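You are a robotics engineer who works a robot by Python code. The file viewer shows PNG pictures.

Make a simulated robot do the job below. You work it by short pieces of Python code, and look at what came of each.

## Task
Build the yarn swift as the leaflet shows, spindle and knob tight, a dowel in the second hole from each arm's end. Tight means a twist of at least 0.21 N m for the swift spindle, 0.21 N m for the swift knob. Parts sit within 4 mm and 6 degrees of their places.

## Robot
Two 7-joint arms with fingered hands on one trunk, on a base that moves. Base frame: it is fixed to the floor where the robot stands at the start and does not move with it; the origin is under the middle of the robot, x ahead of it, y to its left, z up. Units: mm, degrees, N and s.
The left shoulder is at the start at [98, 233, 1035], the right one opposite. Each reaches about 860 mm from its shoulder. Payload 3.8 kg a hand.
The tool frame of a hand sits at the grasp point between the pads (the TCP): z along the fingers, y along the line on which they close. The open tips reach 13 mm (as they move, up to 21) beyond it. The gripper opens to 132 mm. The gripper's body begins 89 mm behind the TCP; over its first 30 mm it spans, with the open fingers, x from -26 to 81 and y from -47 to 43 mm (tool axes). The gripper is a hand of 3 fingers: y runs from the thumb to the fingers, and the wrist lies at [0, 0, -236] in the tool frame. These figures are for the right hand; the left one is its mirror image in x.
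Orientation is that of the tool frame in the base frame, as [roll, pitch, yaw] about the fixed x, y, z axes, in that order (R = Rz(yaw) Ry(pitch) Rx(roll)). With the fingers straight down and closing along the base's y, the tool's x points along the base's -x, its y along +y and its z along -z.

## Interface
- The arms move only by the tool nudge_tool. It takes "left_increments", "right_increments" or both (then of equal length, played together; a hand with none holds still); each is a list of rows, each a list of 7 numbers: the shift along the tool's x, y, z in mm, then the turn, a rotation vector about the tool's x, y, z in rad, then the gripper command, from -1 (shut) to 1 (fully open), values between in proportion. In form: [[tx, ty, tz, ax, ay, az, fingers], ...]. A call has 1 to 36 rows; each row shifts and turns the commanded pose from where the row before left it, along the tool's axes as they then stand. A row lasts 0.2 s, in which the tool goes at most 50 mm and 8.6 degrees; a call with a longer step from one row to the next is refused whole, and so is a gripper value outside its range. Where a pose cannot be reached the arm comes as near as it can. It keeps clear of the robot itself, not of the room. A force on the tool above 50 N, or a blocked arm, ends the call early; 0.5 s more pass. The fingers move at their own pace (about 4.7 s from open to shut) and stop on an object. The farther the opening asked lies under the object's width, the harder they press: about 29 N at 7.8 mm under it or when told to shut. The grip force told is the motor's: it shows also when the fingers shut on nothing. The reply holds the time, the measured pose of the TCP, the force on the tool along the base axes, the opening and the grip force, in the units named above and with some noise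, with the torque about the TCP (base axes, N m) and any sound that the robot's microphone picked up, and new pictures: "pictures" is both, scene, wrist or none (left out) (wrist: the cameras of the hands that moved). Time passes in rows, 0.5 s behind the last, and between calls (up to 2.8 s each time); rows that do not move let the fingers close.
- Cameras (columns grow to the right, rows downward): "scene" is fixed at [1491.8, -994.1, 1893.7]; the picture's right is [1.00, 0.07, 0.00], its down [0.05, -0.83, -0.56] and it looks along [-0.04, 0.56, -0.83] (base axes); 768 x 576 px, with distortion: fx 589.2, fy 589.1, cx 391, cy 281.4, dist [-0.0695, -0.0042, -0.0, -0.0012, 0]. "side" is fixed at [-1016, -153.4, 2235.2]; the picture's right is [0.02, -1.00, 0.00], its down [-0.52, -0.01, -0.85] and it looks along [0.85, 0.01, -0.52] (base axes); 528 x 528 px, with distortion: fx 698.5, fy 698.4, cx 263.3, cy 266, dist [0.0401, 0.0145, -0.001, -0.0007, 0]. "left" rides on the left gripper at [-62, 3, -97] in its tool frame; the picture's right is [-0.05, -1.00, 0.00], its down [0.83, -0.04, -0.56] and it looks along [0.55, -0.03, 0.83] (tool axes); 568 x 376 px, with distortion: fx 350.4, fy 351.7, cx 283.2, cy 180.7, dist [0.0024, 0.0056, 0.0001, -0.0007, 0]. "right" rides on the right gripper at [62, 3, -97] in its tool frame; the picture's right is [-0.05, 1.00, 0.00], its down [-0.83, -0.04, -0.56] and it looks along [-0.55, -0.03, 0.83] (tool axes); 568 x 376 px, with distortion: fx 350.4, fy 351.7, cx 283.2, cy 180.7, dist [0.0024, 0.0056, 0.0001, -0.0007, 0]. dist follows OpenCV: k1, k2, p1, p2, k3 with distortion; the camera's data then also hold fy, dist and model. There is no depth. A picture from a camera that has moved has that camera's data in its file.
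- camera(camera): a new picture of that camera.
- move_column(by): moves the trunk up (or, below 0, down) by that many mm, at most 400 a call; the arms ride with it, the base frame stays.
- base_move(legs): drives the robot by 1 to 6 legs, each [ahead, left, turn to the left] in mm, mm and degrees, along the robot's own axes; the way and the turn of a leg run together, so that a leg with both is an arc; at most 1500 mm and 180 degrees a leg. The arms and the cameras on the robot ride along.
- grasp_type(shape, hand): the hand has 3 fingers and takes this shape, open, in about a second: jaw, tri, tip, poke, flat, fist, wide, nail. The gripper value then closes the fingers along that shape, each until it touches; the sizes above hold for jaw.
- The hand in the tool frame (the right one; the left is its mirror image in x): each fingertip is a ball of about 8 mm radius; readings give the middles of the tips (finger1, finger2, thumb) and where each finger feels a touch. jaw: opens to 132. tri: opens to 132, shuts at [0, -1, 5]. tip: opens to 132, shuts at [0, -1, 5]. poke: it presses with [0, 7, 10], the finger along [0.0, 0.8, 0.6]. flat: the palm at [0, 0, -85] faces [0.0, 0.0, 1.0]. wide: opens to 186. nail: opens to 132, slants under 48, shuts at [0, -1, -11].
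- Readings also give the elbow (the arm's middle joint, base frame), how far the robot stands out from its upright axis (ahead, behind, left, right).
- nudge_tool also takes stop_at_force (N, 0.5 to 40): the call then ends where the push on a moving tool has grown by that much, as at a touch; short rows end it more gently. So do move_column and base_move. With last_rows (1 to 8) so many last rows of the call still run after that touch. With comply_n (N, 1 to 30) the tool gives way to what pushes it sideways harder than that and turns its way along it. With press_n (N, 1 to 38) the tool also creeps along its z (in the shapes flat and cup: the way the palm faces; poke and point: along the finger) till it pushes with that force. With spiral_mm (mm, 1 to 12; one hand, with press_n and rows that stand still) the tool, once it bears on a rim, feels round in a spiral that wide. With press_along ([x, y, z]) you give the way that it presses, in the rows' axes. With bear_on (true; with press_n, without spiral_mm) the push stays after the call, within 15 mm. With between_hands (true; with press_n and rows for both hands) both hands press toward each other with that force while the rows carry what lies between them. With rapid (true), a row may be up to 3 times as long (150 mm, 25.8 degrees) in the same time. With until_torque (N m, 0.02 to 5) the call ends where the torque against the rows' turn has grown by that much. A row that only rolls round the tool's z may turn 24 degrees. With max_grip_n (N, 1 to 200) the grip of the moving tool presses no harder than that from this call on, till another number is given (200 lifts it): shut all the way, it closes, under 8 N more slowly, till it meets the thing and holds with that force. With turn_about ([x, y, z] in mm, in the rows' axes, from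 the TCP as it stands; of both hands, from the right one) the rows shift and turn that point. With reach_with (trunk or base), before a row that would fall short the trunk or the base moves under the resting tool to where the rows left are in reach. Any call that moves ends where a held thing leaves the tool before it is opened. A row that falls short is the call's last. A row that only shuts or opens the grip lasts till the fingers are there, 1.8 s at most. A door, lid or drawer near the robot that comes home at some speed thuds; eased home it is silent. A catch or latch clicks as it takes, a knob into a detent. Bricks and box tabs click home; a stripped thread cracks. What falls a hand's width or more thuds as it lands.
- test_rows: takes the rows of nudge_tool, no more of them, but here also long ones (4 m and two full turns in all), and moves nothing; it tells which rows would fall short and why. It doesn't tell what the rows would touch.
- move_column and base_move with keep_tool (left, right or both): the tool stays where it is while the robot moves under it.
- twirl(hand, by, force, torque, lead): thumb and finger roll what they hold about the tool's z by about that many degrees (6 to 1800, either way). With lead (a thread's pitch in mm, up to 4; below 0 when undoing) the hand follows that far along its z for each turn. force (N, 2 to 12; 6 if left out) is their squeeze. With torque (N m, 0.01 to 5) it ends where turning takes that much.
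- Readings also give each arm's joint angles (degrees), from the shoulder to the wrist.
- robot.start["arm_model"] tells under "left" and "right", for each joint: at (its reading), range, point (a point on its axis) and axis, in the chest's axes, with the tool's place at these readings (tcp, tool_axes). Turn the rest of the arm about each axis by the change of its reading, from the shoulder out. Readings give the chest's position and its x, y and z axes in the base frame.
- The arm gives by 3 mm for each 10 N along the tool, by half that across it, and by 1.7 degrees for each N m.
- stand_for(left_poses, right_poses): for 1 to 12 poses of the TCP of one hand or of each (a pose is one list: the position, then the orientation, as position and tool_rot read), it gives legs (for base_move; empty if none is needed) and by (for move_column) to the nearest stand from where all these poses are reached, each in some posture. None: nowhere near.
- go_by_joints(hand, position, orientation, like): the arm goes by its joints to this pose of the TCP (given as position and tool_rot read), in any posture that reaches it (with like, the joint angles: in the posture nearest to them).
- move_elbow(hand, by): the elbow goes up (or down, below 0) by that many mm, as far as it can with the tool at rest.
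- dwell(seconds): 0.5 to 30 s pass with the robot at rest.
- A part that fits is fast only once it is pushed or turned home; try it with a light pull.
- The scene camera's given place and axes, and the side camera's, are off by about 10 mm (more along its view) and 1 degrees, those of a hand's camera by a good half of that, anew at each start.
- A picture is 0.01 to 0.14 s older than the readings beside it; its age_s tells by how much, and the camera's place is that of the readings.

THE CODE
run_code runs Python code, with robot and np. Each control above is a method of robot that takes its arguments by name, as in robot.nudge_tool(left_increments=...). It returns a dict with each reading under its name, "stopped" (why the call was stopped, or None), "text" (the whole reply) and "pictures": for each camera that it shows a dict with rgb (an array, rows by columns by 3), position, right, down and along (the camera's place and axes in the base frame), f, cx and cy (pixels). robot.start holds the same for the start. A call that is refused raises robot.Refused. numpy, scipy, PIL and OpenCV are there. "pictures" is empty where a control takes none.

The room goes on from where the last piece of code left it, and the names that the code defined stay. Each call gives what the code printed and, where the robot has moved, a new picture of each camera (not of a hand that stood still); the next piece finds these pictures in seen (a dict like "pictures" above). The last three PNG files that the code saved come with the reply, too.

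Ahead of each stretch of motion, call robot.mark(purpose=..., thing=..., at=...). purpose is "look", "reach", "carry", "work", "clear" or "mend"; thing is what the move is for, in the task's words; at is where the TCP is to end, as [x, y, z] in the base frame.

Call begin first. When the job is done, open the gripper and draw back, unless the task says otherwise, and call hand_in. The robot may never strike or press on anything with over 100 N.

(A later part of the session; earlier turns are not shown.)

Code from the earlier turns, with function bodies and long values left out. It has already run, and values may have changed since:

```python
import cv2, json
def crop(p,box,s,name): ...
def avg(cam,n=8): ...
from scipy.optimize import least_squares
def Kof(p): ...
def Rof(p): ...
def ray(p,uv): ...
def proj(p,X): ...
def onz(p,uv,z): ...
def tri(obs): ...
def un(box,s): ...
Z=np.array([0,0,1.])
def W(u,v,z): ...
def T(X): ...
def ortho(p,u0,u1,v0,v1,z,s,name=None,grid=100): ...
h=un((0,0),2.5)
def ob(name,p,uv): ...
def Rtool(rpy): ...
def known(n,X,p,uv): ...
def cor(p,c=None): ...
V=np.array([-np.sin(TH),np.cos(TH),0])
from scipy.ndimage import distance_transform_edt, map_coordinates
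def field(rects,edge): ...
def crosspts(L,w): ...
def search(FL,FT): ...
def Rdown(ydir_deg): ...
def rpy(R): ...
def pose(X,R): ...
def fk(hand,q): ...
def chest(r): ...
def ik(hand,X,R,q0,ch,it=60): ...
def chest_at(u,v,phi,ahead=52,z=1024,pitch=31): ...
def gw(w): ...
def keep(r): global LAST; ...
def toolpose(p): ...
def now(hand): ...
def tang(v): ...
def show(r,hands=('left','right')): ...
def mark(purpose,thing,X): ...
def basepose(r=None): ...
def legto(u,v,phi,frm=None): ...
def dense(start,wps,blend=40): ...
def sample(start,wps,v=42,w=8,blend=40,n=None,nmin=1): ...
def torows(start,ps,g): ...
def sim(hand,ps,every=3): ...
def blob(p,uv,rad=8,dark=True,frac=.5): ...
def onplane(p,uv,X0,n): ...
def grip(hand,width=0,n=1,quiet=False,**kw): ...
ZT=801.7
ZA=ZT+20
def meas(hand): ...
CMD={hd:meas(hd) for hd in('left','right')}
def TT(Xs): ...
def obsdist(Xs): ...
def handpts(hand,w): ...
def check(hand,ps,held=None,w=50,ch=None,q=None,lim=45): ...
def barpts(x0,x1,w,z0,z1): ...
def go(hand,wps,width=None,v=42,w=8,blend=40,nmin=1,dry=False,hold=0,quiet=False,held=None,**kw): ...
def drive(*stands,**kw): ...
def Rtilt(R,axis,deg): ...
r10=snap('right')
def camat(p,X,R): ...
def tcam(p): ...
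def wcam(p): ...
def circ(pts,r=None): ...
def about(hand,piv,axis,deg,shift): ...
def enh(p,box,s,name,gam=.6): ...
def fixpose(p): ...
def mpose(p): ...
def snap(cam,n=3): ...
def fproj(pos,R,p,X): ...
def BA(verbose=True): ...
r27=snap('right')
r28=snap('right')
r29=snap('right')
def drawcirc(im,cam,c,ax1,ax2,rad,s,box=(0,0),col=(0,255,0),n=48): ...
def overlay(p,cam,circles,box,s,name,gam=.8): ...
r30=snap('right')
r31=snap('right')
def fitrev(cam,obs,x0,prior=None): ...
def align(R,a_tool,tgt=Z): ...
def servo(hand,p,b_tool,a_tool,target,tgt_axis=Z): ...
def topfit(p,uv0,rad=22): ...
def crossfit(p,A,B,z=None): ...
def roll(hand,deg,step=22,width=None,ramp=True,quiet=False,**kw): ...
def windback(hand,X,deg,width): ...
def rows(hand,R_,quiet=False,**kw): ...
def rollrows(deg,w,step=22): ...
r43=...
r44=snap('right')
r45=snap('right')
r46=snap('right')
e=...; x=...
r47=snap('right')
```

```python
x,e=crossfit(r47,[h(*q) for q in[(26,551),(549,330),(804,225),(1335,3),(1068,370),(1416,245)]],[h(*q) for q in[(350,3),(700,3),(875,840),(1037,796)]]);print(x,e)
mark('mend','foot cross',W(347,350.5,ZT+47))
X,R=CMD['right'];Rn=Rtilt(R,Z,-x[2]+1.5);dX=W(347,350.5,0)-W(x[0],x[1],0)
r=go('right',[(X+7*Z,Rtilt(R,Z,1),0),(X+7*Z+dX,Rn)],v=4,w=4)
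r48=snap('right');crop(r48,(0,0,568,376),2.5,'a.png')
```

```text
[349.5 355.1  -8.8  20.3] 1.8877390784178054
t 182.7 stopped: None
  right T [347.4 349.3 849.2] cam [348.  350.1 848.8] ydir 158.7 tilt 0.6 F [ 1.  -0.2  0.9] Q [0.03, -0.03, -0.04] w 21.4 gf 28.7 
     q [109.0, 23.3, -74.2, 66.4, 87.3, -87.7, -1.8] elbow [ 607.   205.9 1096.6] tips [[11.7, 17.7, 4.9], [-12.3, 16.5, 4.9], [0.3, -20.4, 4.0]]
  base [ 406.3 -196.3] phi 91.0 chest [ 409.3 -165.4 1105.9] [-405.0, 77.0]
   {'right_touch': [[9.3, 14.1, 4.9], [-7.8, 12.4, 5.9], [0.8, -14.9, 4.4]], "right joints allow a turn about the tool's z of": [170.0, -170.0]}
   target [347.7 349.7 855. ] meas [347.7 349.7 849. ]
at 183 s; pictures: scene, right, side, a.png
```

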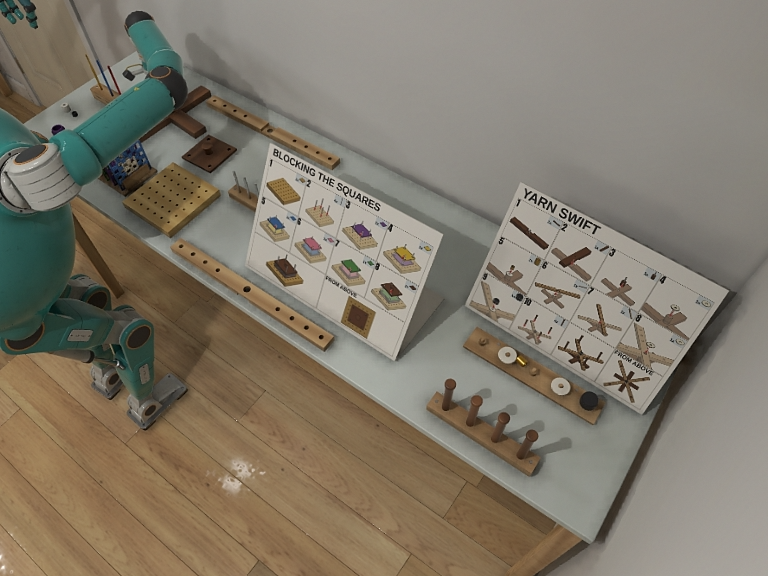

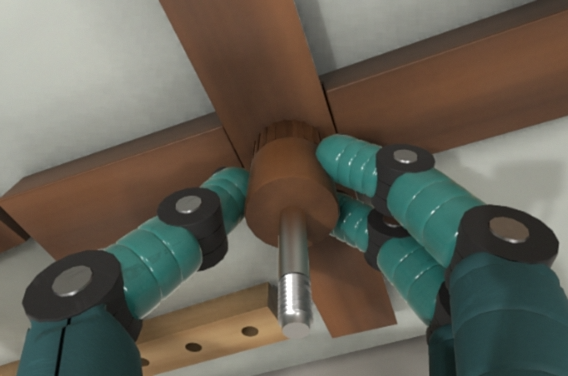

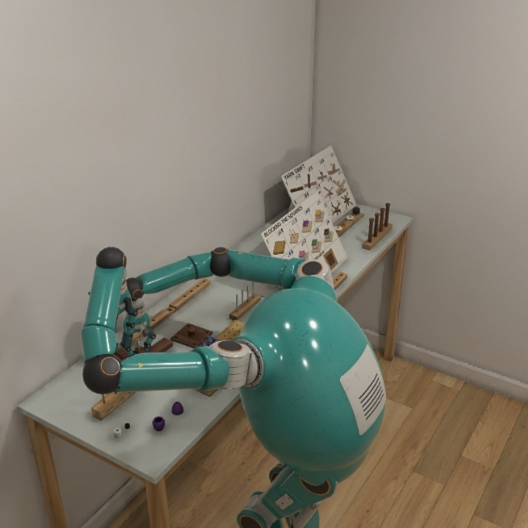

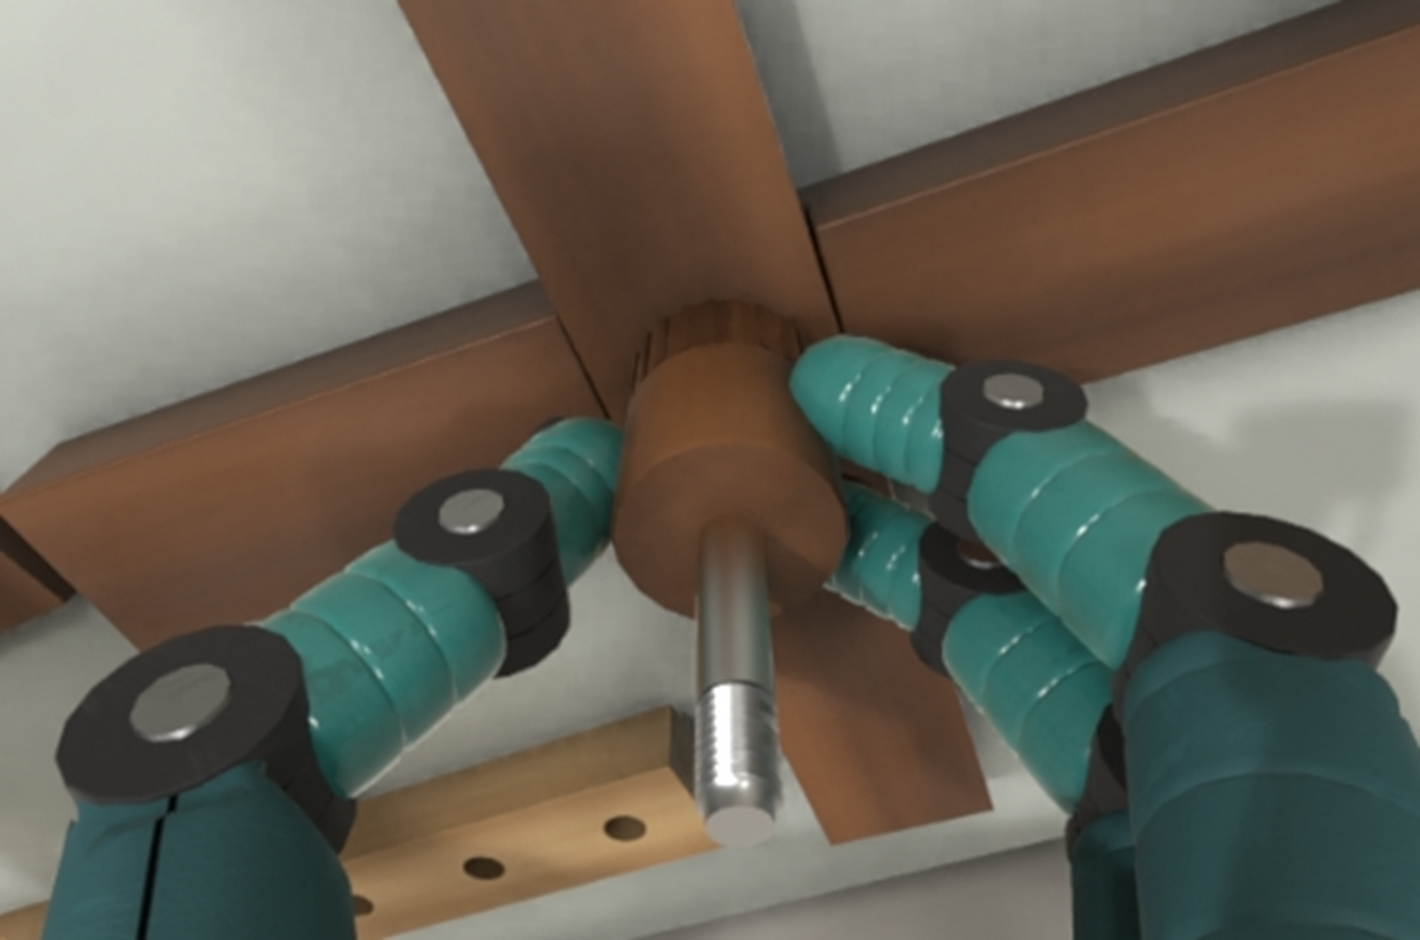

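```python
def baredge(p,a,b):
    C=tcam(p);X,R=toolpose(p);q=[T(onz(cor(p),h(*x),ZA)) for x in(a,b)];d=q[0]-q[1];return np.degrees(np.arctan(d[1]/d[0])),tang(R[:,1])
def ribs(p,cx,cy,z):
    C=tcam(p);a=np.radians(np.arange(-50,30,.25));g=p['rgb'][...,0].astype(float);out=0
    for dz in(-3,-1.5,0,1.5,3):
        q=proj(C,np.c_[cx+14.3*np.cos(a),cy+14.3*np.sin(a),np.full(len(a),z+dz)]);out=out+map_coordinates(g,[q[:,1],q[:,0]],order=3)
    from scipy.ndimage import gaussian_filter1d as gf
    return gf(out,3)-gf(out,25)
ref=ribs(r45,-1,0,21)
for nm,p,a,b,c,d in[('45',r45,(3,490),(1416,40),(408,3),(825,846)),('46',r46,(5,518),(1416,8),(382,3),(848,843)),('47',r47,(26,551),(1335,3),(350,3),(875,840)),('48',r48,(2,497),(1416,33),(401,3),(832,844))]:
    lo,yd=baredge(p,a,b);up,_=baredge(p,c,d);rb=ribs(p,-1,0,21);cc=[np.dot(ref[30:-30],np.roll(rb,-k)[30:-30]) for k in range(-25,26)]
    print(nm,'lower %.2f upper %.2f hand %.2f rel %.2f ribshift %.2f'%(lo,up%180-90,yd,lo-yd+164,(np.argmax(cc)-25)*.25),p['r']['right_torque'])
crop(r44,(0,0,568,376),2,'a.png')
```

```text
45 lower -7.72 upper -6.23 hand 156.32 rel -0.04 ribshift 0.00 [0.0, 0.06, 0.06]
46 lower -9.67 upper -7.88 hand 152.18 rel 2.15 ribshift -3.25 [-0.03, -0.06, 0.08]
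47 lower -9.75 upper -8.03 hand 149.14 rel 5.10 ribshift -6.00 [-0.07, -0.02, 0.44]
48 lower -4.87 upper -3.06 hand 158.73 rel 0.40 ribshift -1.00 [0.01, -0.04, -0.04]
at 183 s; pictures: a.png
```

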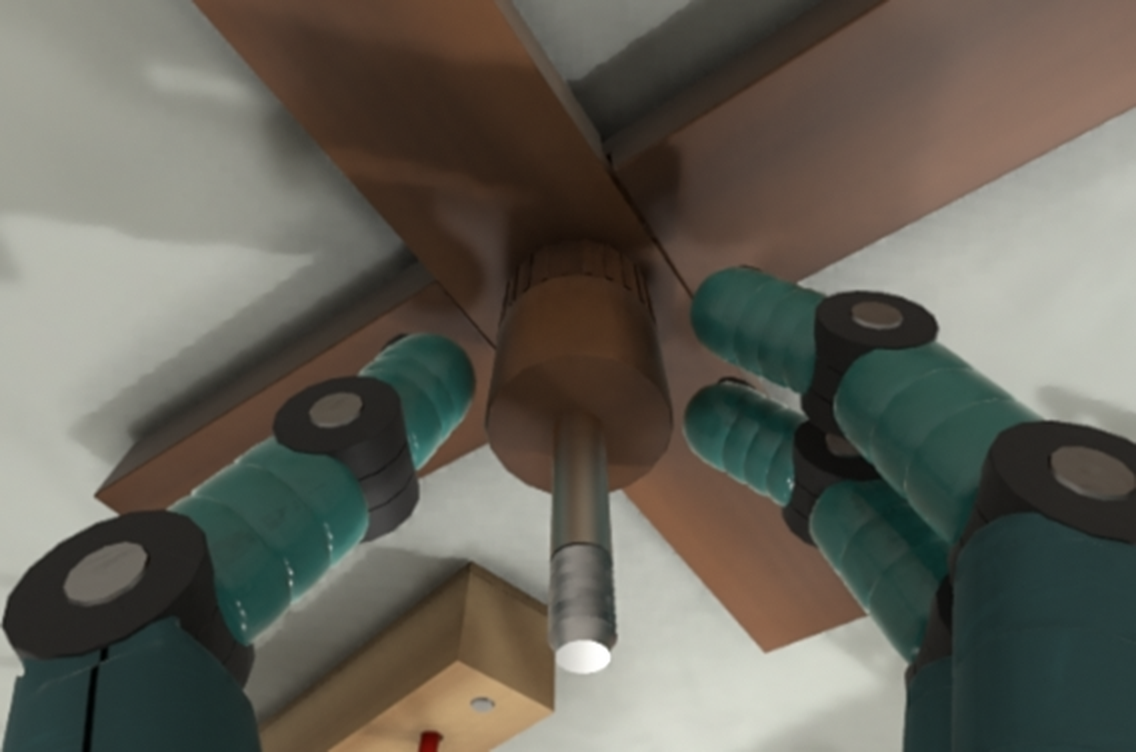

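```python
CMD['right']=meas('right')
r=rows('right',[[0,0,-2,0,0,-1,0],[0,0,-1,0,0,-3,0],[0,0,0,0,0,-2,0]])
r=rows('right',[[0,0,2.5,0,0,0,0]],quiet=True)
mark('clear','swift spindle',W(400,320,1000))
r=grip('right',40,quiet=True);r49=snap('right')
mark('reach','first washer',W(1495,222,ZT+20))
X,R=CMD['right']
r=go('right',[(X+130*Z,None,60),(W(700,112,1020),Rdown(180))],width=52,v=42,quiet=True)
s50=snap('scene');d50=snap('side')
r=drive((1100,-200,90))
s51=snap('scene');d51=snap('side');r51=snap('right')
crop(r49,(0,0,568,376),2.5,'a.png');crop(d51,(85,300,205,400),9,'b.png');crop(r31,(10,90,250,190),6,'c.png')
```

```text
t 183.7 stopped: None
  right T [348.4 350.7 851. ] cam [347.7 350.3 851.8] ydir 164.6 tilt 0.6 F [-0.2  0.3 -1.3] Q [0.01, -0.03, 0.0] w 20.7 gf 20.1 
     q [109.1, 23.3, -74.0, 66.4, 87.4, -88.1, -7.8] elbow [ 609.4  205.9 1097.9] tips [[11.7, 17.7, 4.9], [-12.3, 16.5, 4.9], [0.3, -20.4, 4.0]]
  base [ 406.3 -196.3] phi 91.0 chest [ 409.3 -165.3 1105.9] [-405.0, 77.0]
   {'right_touch': [[7.5, 12.8, 4.6], [-8.2, 12.3, 5.0], [1.0, -14.5, 3.6]], "right joints allow a turn about the tool's z of": [180.0, -160.0]}
t 195.7 stopped: None
  left T [ 819.   180.1 1116. ] cam [ 817.9  179.5 1116.9] ydir -176.5 tilt 0.1 F [ 0.  -0.6 -0.3] Q [-0.03, 0.03, 0.02] w 51.9 gf 0.1 
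     q [112.1, 89.6, -47.1, 113.7, -59.5, 114.9, -25.5] elbow [ 600.8   29.5 1211.6] tips [[-12.7, 32.8, 5.1], [11.9, 33.5, 5.4], [0.1, -34.7, 4.4]]
  right T [1396.4   99.1 1021.5] cam [1394.9   99.4 1022.8] ydir 178.6 tilt 0.2 F [ 0.3 -0.2 -0.4] Q [0.0, 0.0, 0.02] w 52.0 gf 0.1 
     q [98.5, 107.1, -46.2, 138.2, 121.5, -95.7, -28.2] elbow [1638.7  -70.  1211.1] tips [[11.8, 34.3, 5.0], [-12.2, 33.8, 5.3], [0.2, -35.7, 4.1]]
  base [1104.5 -206.2] phi 89.4 chest [1102.4 -171.6 1106. ] [-405.0, 77.0]
at 196 s; pictures: scene, right, left, side, a.png, b.png, c.png
```

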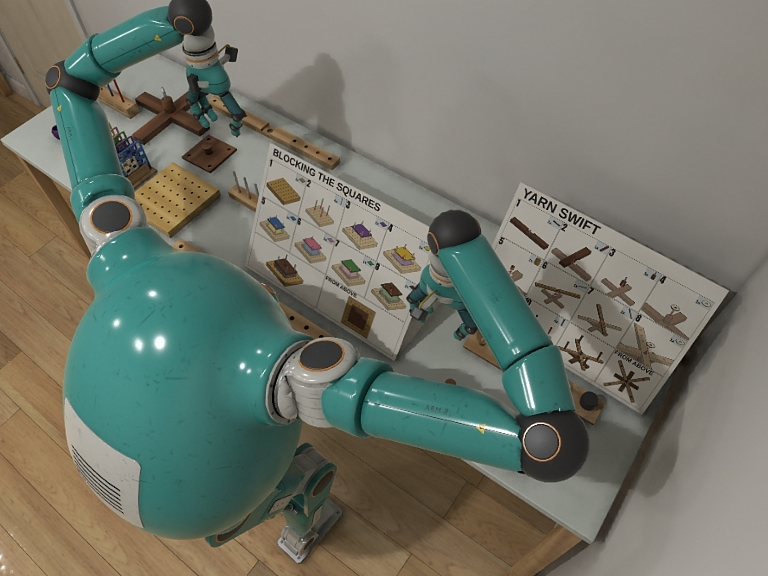

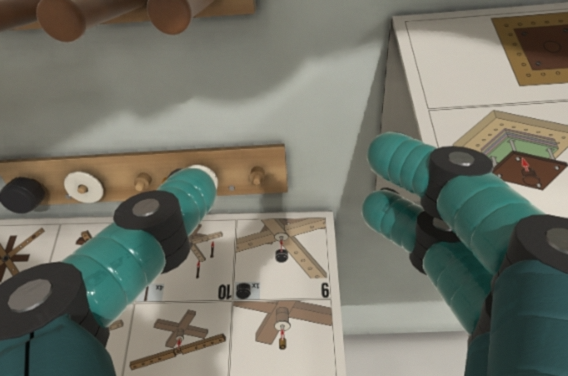

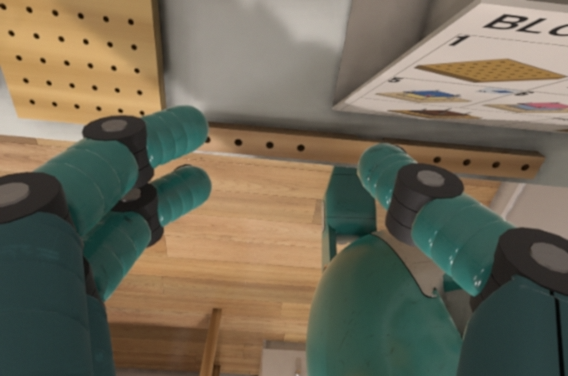

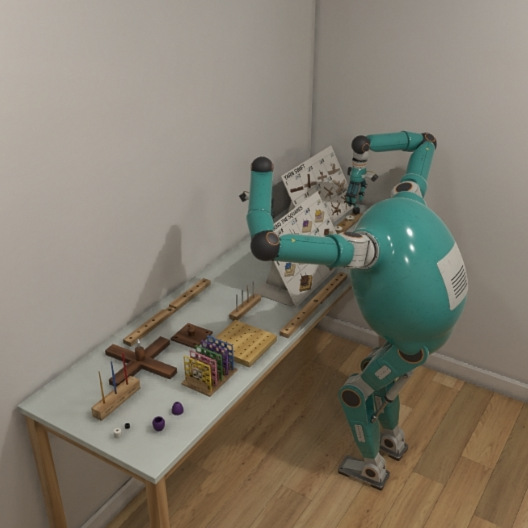

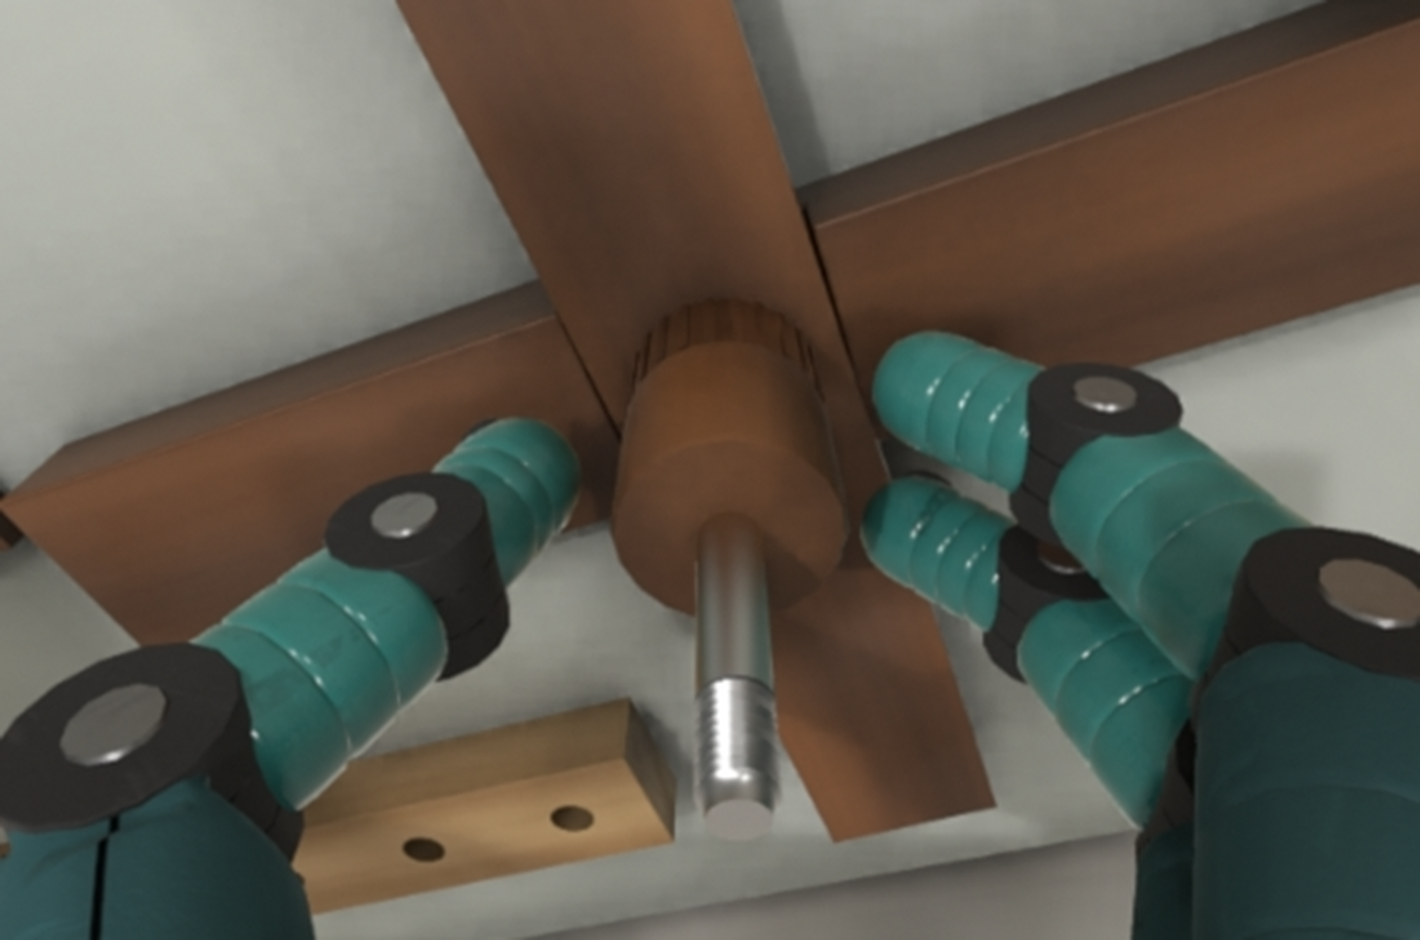

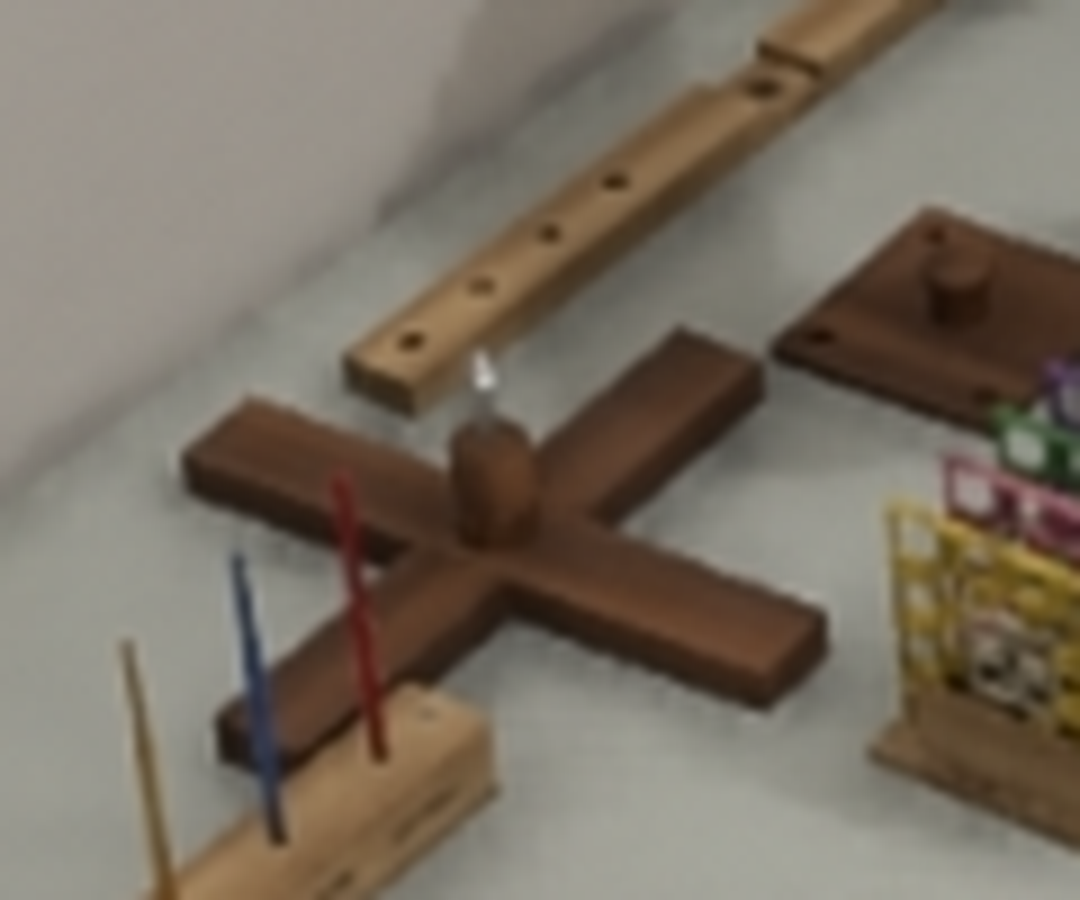

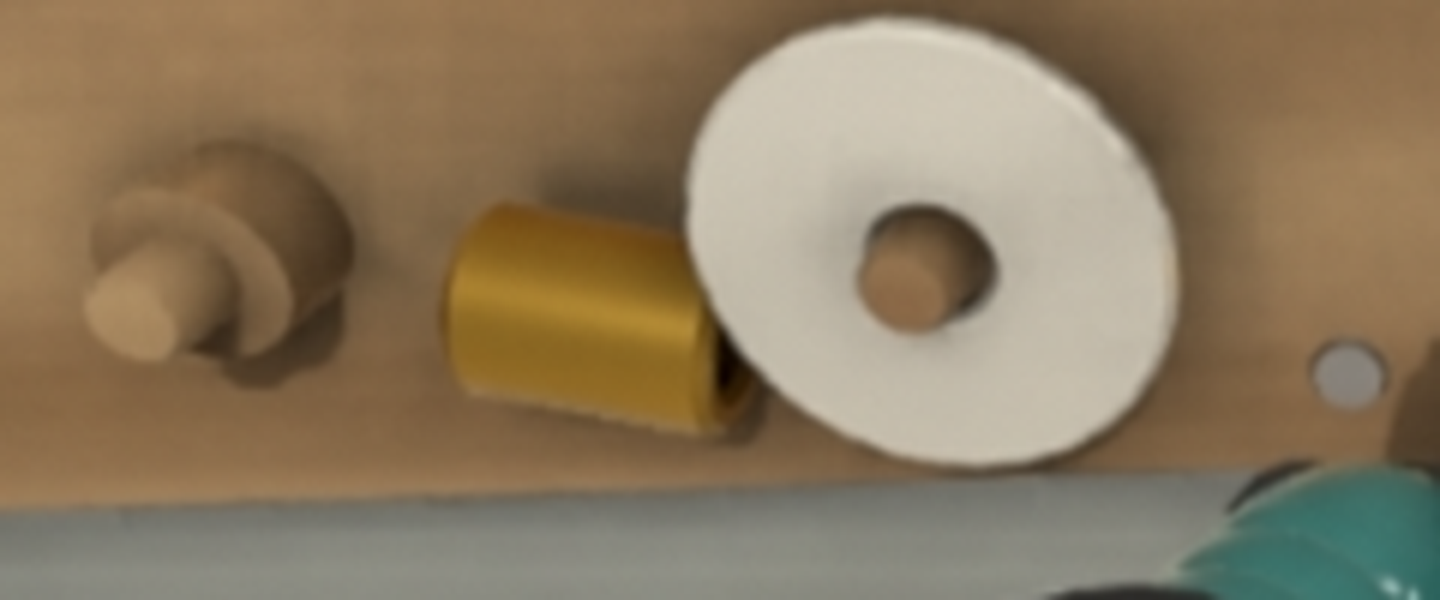

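```python
def edgepts(p,q,nrm,rng=5,sign=-1,chan=None,minmag=6):
    "sub-pixel edges near pixels q along normals nrm; sign -1: gets darker outward"
    g=p['rgb'].astype(float);g=g.mean(2) if chan is None else g@np.array(chan,float);t=np.arange(-rng,rng+.01,.25);out=[];idx=[]
    for i,(a,n) in enumerate(zip(q,nrm)):
        xy=a+t[:,None]*n
        if xy.min()<1 or xy[:,0].max()>g.shape[1]-2 or xy[:,1].max()>g.shape[0]-2: continue
        v=map_coordinates(g,[xy[:,1],xy[:,0]],order=1);d=np.convolve(np.gradient(v,.25),np.hanning(9)/np.hanning(9).sum(),'same');d=np.abs(d) if sign==0 else d*sign
        k=np.argmax(d[3:-3])+3
        if d[k]<minmag or k in(3,len(t)-4): continue
        c=p['rgb'][int(round(xy[max(k-8,0),1])),int(round(xy[max(k-8,0),0]))].astype(int);c2=p['rgb'][int(round(xy[min(k+8,len(t)-1),1])),int(round(xy[min(k+8,len(t)-1),0]))].astype(int)
        if c[1]-c[0]>10 or c2[1]-c2[0]>10: continue
        o=(d[k-1]-d[k+1])/(2*(d[k-1]-2*d[k]+d[k+1])-1e-9);out.append(a+(t[k]+.25*o)*n);idx.append(i)
    return np.array(out),idx
def circedges(p,cam,c,rad,axis=Z,rng=5,sign=-1,chan=None,n=60,minmag=6):
    e1=np.cross(axis,[.3,.9,.1]);e1/=np.linalg.norm(e1);e2=np.cross(axis,e1);a=np.linspace(0,2*np.pi,n,endpoint=False);D_=np.cos(a)[:,None]*e1+np.sin(a)[:,None]*e2
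    q=proj(cam,c+rad*D_);tg=np.roll(q,-1,0)-np.roll(q,1,0);nr=np.c_[tg[:,1],-tg[:,0]];nr/=np.linalg.norm(nr,axis=1)[:,None]
    nr*=np.sign(((q-q.mean(0))*nr).sum(1))[:,None];return edgepts(p,q,nr,rng,sign,chan,minmag)[0]
def rays(cam,uv):
    n=cv2.undistortPoints(np.array(uv,float)[:,None,:],Kof(cam),np.array(cam['dist'],float))[:,0];d=np.c_[n,np.ones(len(n))]@Rof(cam);return np.array(cam['position']),d/np.linalg.norm(d,axis=1)[:,None]
def discres(o,d,c,a,rad,th):
    r=[]
    for s in np.linspace(-th/2,th/2,9 if abs(th)<6 else 41):
        cc=c+s*a;r.append(np.linalg.norm(o+d*(((cc-o)@a)/(d@a))[:,None]-cc,axis=1))
    return np.min(r,0)-rad
c0=W(1494.5,222,ZT+18.5);E=[]
for p in(r28,r29,r30,r31,r10,r27):
    uv=circedges(p,cor(p),c0,20,chan=[0,0,1],rng=4);E.append(rays(cor(p),uv));print(len(uv),end=' ')
for th in(2,3):
    s=least_squares(lambda x:np.concatenate([discres(o,d,x[:3],Z,x[3],th) for o,d in E]),np.r_[c0,20],loss='soft_l1',f_scale=.3);print(th,TT(s.x[:3]),s.x[3],np.median(np.abs(s.fun)))
g=un((10,90),6);R31=cor(r31)
for z in(16,17,18,19): print(z,circ([T(onz(R31,g(*q),ZT+z)) for q in[(92,245),(115,200),(170,188),(240,220),(290,295),(275,342),(240,357)]]))
for z in(6,7,8): print('foot',z,circ([T(onz(R31,g(*q),ZT+z)) for q in[(240,142),(300,165),(340,205),(355,250),(345,280)]]))
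enh(r29,(90,105,210,205),10,'a.png',2.2)
```

```text
60 39 21 55 60 46 2 [[1493.2  220.1   23.4]] 18.63446121058955 0.30745754359109867
3 [[1493.1  220.    23.4]] 18.381464654454923 0.3272089194768597
16 (array([1556.7,  223.1]), np.float64(7.609409910586787))
17 (array([1555.9,  222.6]), np.float64(7.560359056876265))
18 (array([1555.1,  222.2]), np.float64(7.511308203653726))
19 (array([1554.3,  221.7]), np.float64(7.462257350179969))
foot 6 (array([1556.6,  223.2]), np.float64(7.507531950984127))
foot 7 (array([1555.8,  222.8]), np.float64(7.462068425279188))
foot 8 (array([1555.1,  222.3]), np.float64(7.416604899603409))
at 196 s; pictures: a.png
```

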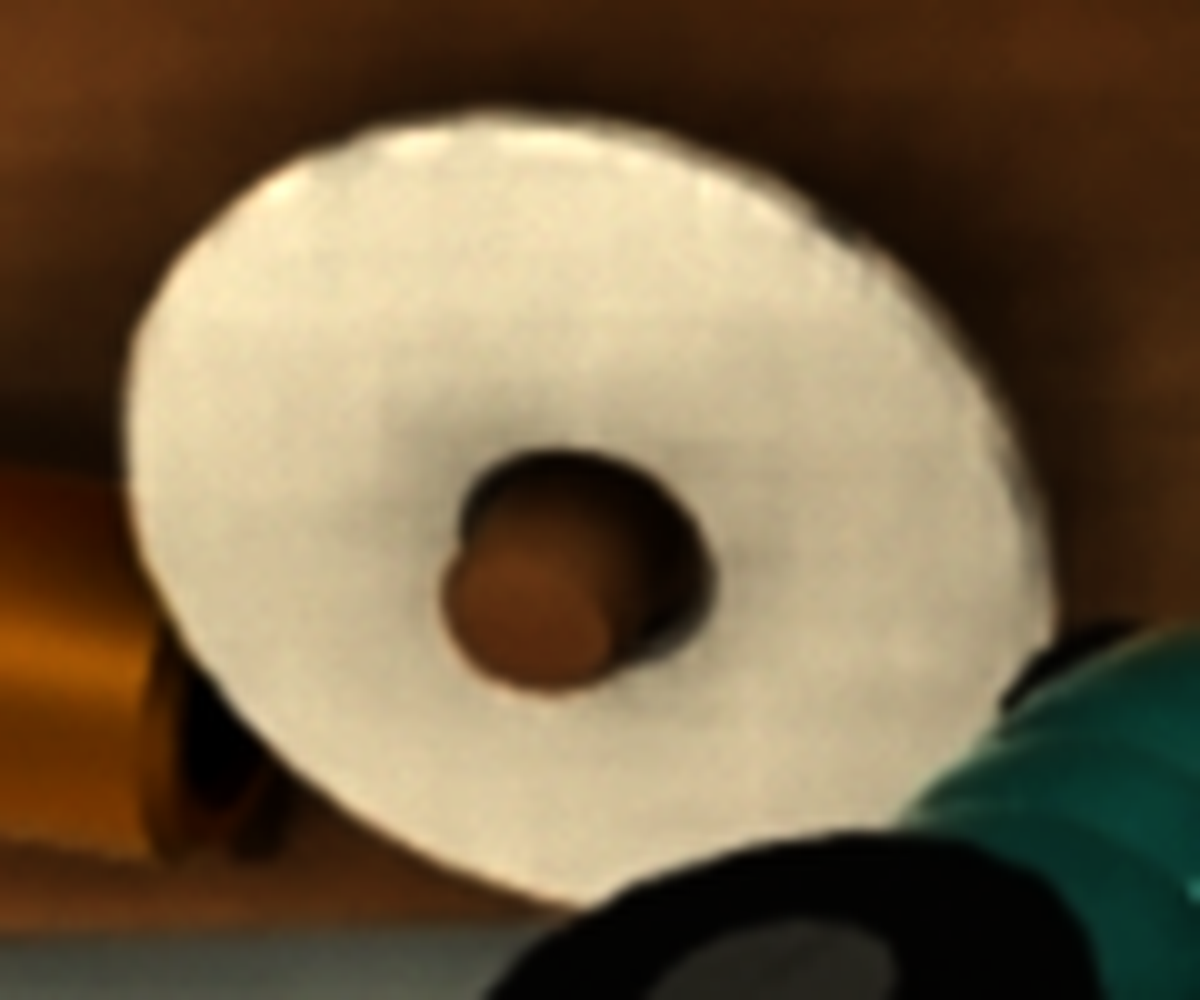

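```python
wp=[(W(1485,210,ZT+150),Rdown(128),60),(W(1494,221,ZT+52),Rdown(120))]
go('right',wp,dry=True)
r=go('right',wp,width=47,v=32,w=8,hold=1)
r52=snap('right',5);crop(r52,(0,0,568,376),2.5,'a.png')
c0=W(1494,221,ZT+21.5);E=[]
for p in(r28,r29,r31,r10,r52):
    uv=circedges(p,cor(p),c0,19.2,chan=[0,0,1],rng=6 if p is r52 else 4);E.append(rays(cor(p),uv))
    s=least_squares(lambda x:discres(*E[-1],np.r_[x[:2],ZT+21.5],Z,x[2],2),np.r_[c0[:2],19],loss='soft_l1',f_scale=.2);print(len(uv),TT(np.r_[s.x[:2],ZT]),s.x[2].round(2))
s=least_squares(lambda x:np.concatenate([discres(o,d,x[:3],Z,x[3],2) for o,d in E]),np.r_[c0,20],loss='soft_l1',f_scale=.3);print(TT(s.x[:3]),s.x[3],np.median(np.abs(s.fun)))
```

```text
ikerr 0.3 q [ 79.  99. -64. 115.  96. -76.   7.] elbow [1643.1  -28.6 1159.9] [((29, 25), ('hand', 'leafY')), ((29, 25), ('hand', 'pboard'))]
11 every row is in reach
t 198.5 stopped: None
  right T [1494.3  220.7  851.5] cam [1495.   222.2  852.1] ydir 120.2 tilt 0.3 F [-0.   0.2  0.1] Q [-0.02, -0.01, 0.0] w 45.4 gf 0.0 
     q [75.9, 98.1, -60.7, 114.4, 94.7, -76.6, 6.4] elbow [1641.7  -27.4 1156.4] tips [[11.8, 31.9, 6.0], [-11.7, 31.4, 6.1], [0.5, -32.2, 4.2]]
  base [1104.7 -206.3] phi 89.4 chest [1102.1 -171.6 1106. ] [-405.0, 77.0]
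   {"right joints allow a turn about the tool's z of": [160.0, -170.0]}
   target [1494.   221.   853.7] meas [1494.7  221.4  851.8]
60 [[1493.6  220.8    0. ]] 18.75
47 [[1494.2  220.6    0. ]] 18.73
60 [[1493.2  221.3    0. ]] 18.68
60 [[1495.2  222.     0. ]] 18.79
60 [[1493.6  221.7    0. ]] 18.83
[[1493.1  220.4   23.1]] 18.592108743998015 0.3406452423909805
at 199 s; pictures: scene, right, side, a.png
```

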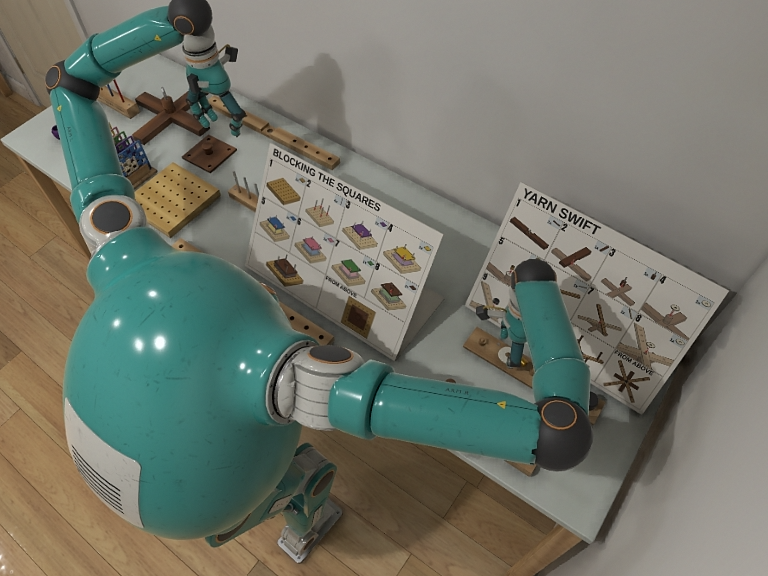

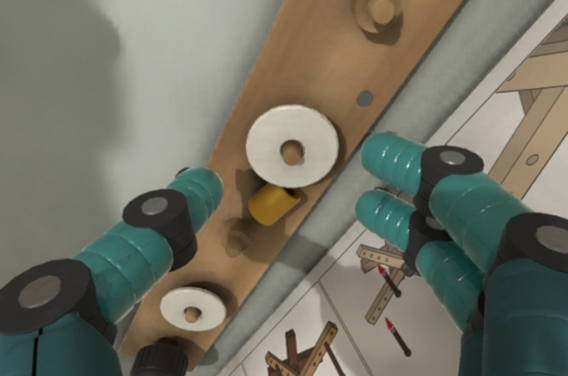

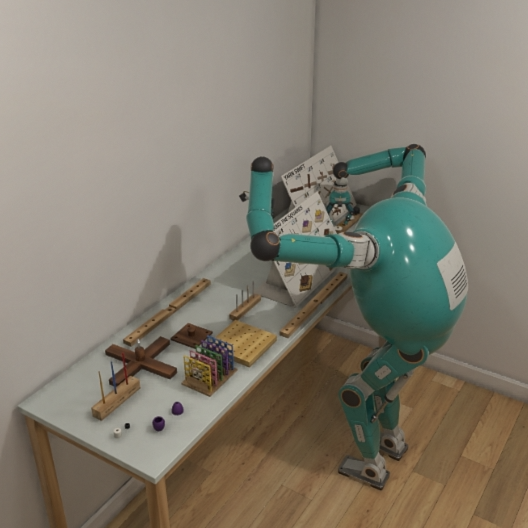

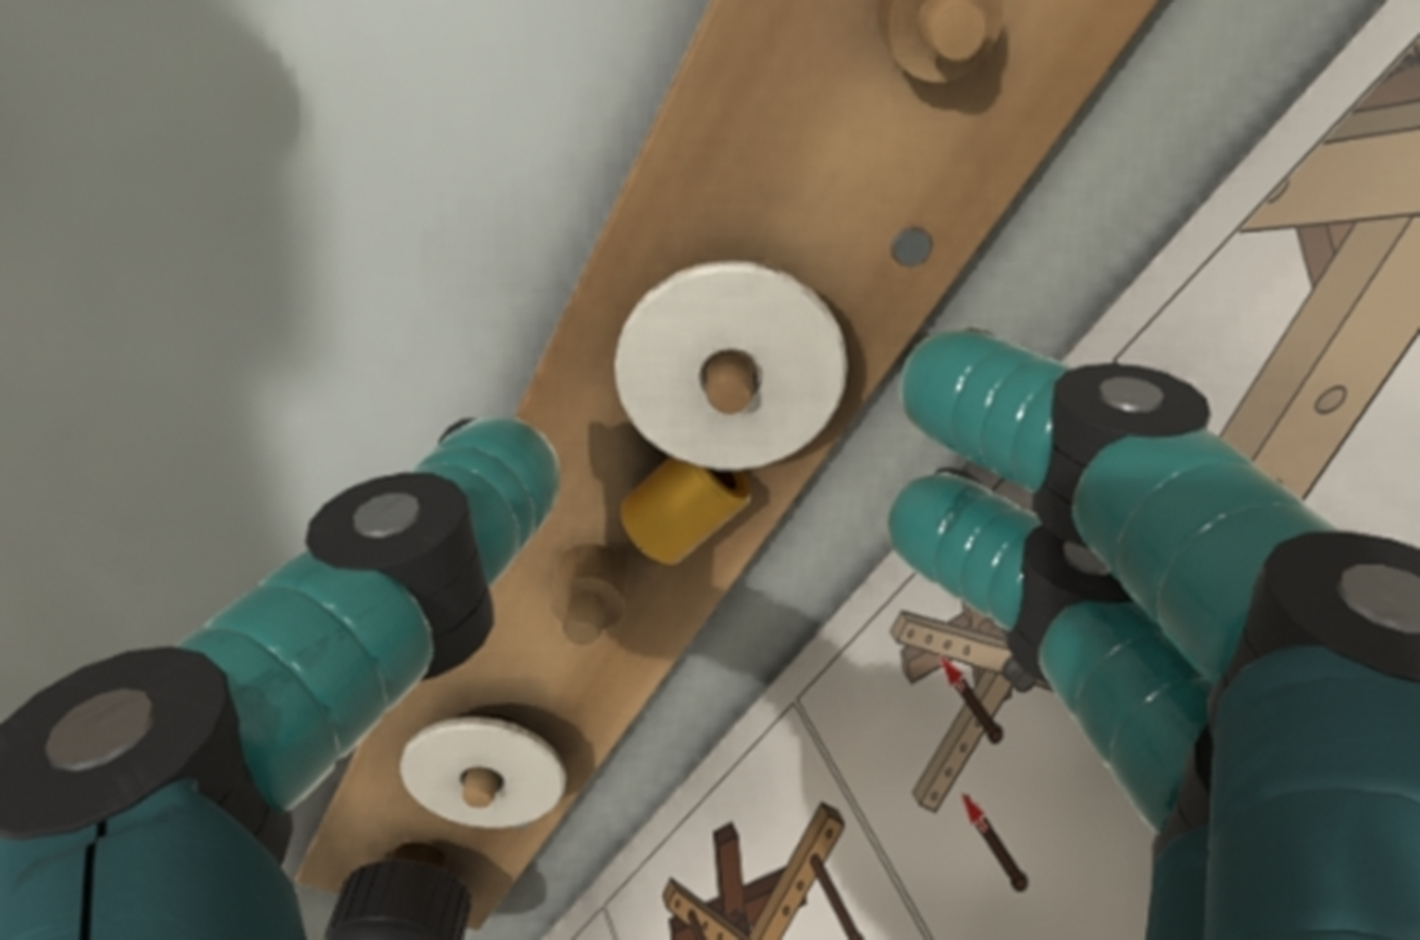

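```python
Xn,Rn=servo('right',r52,np.array([0,.3,4.4]),None,W(1493.5,221.3,ZT+21.8))
r=go('right',[(Xn,Rn)],width=43,v=12,quiet=True);r53=snap('right')
r=grip('right',0,max_grip_n=9);r54=snap('right')
if r['right_width']>28:
    mark('carry','first washer',W(347,350,ZT+66))
    r=go('right',[(Xn+25*Z,None)],v=8)
r55=snap('right',5)
for p,n in((r53,'a'),(r54,'b'),(r55,'c')): crop(p,(140,80,440,290),4,n+'.png')
```

```text
t 201.1 stopped: None
  right T [1493.6  221.6  827.3] cam [1493.4  222.1  830.7] ydir 120.3 tilt 0.3 F [-0.3 -0.4  2.2] Q [0.01, -0.02, -0.01] w 28.4 gf 5.4 
     q [76.6, 96.9, -65.0, 114.3, 92.6, -73.4, 7.2] elbow [1640.3  -21.4 1148.1] tips [[11.9, 20.6, 5.7], [-11.2, 20.2, 5.4], [0.0, -24.3, 4.1]]
  base [1104.7 -206.3] phi 89.4 chest [1102.  -171.7 1106. ] [-405.0, 77.0]
   {'left_mean force': [-0.04, -0.04, 0.0], 'right_mean force': [-0.11, 0.03, 0.68], 'right_touch': [[8.1, 14.2, 9.4], [-9.3, 16.7, 9.2], [-0.1, -18.6, 7.3]], "right joints allow a turn about the tool's z of": [160.0, -180.0]}
t 202.1 stopped: stopped in row 4 (right hand): the held thing left the tool; the commanded pose is now the measured one
  right T [1492.6  220.4  847.8] cam [1495.3  220.3  849.6] ydir 120.3 tilt 0.3 F [-0.9 -0.1 -0.4] Q [0.02, -0.01, 0.03] w 21.8 gf 9.1 
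     q [77.9, 98.3, -63.5, 114.8, 94.5, -75.5, 6.7] elbow [1640.5  -27.4 1155.6] tips [[11.6, 13.5, 4.3], [-12.9, 15.1, 2.9], [0.1, -15.9, 2.4]]
  base [1104.7 -206.3] phi 89.4 chest [1102.2 -171.7 1106. ] [-405.0, 76.0]
   {"right joints allow a turn about the tool's z of": [160.0, -170.0], 'stopped in row 4 (right hand)': 'the held thing left the tool; the commanded pose is now the measured one'}
   target [1492.9  220.6  854.8] meas [1493.9  220.4  848.7]
at 203 s; pictures: scene, right, side, a.png, b.png, c.png
```

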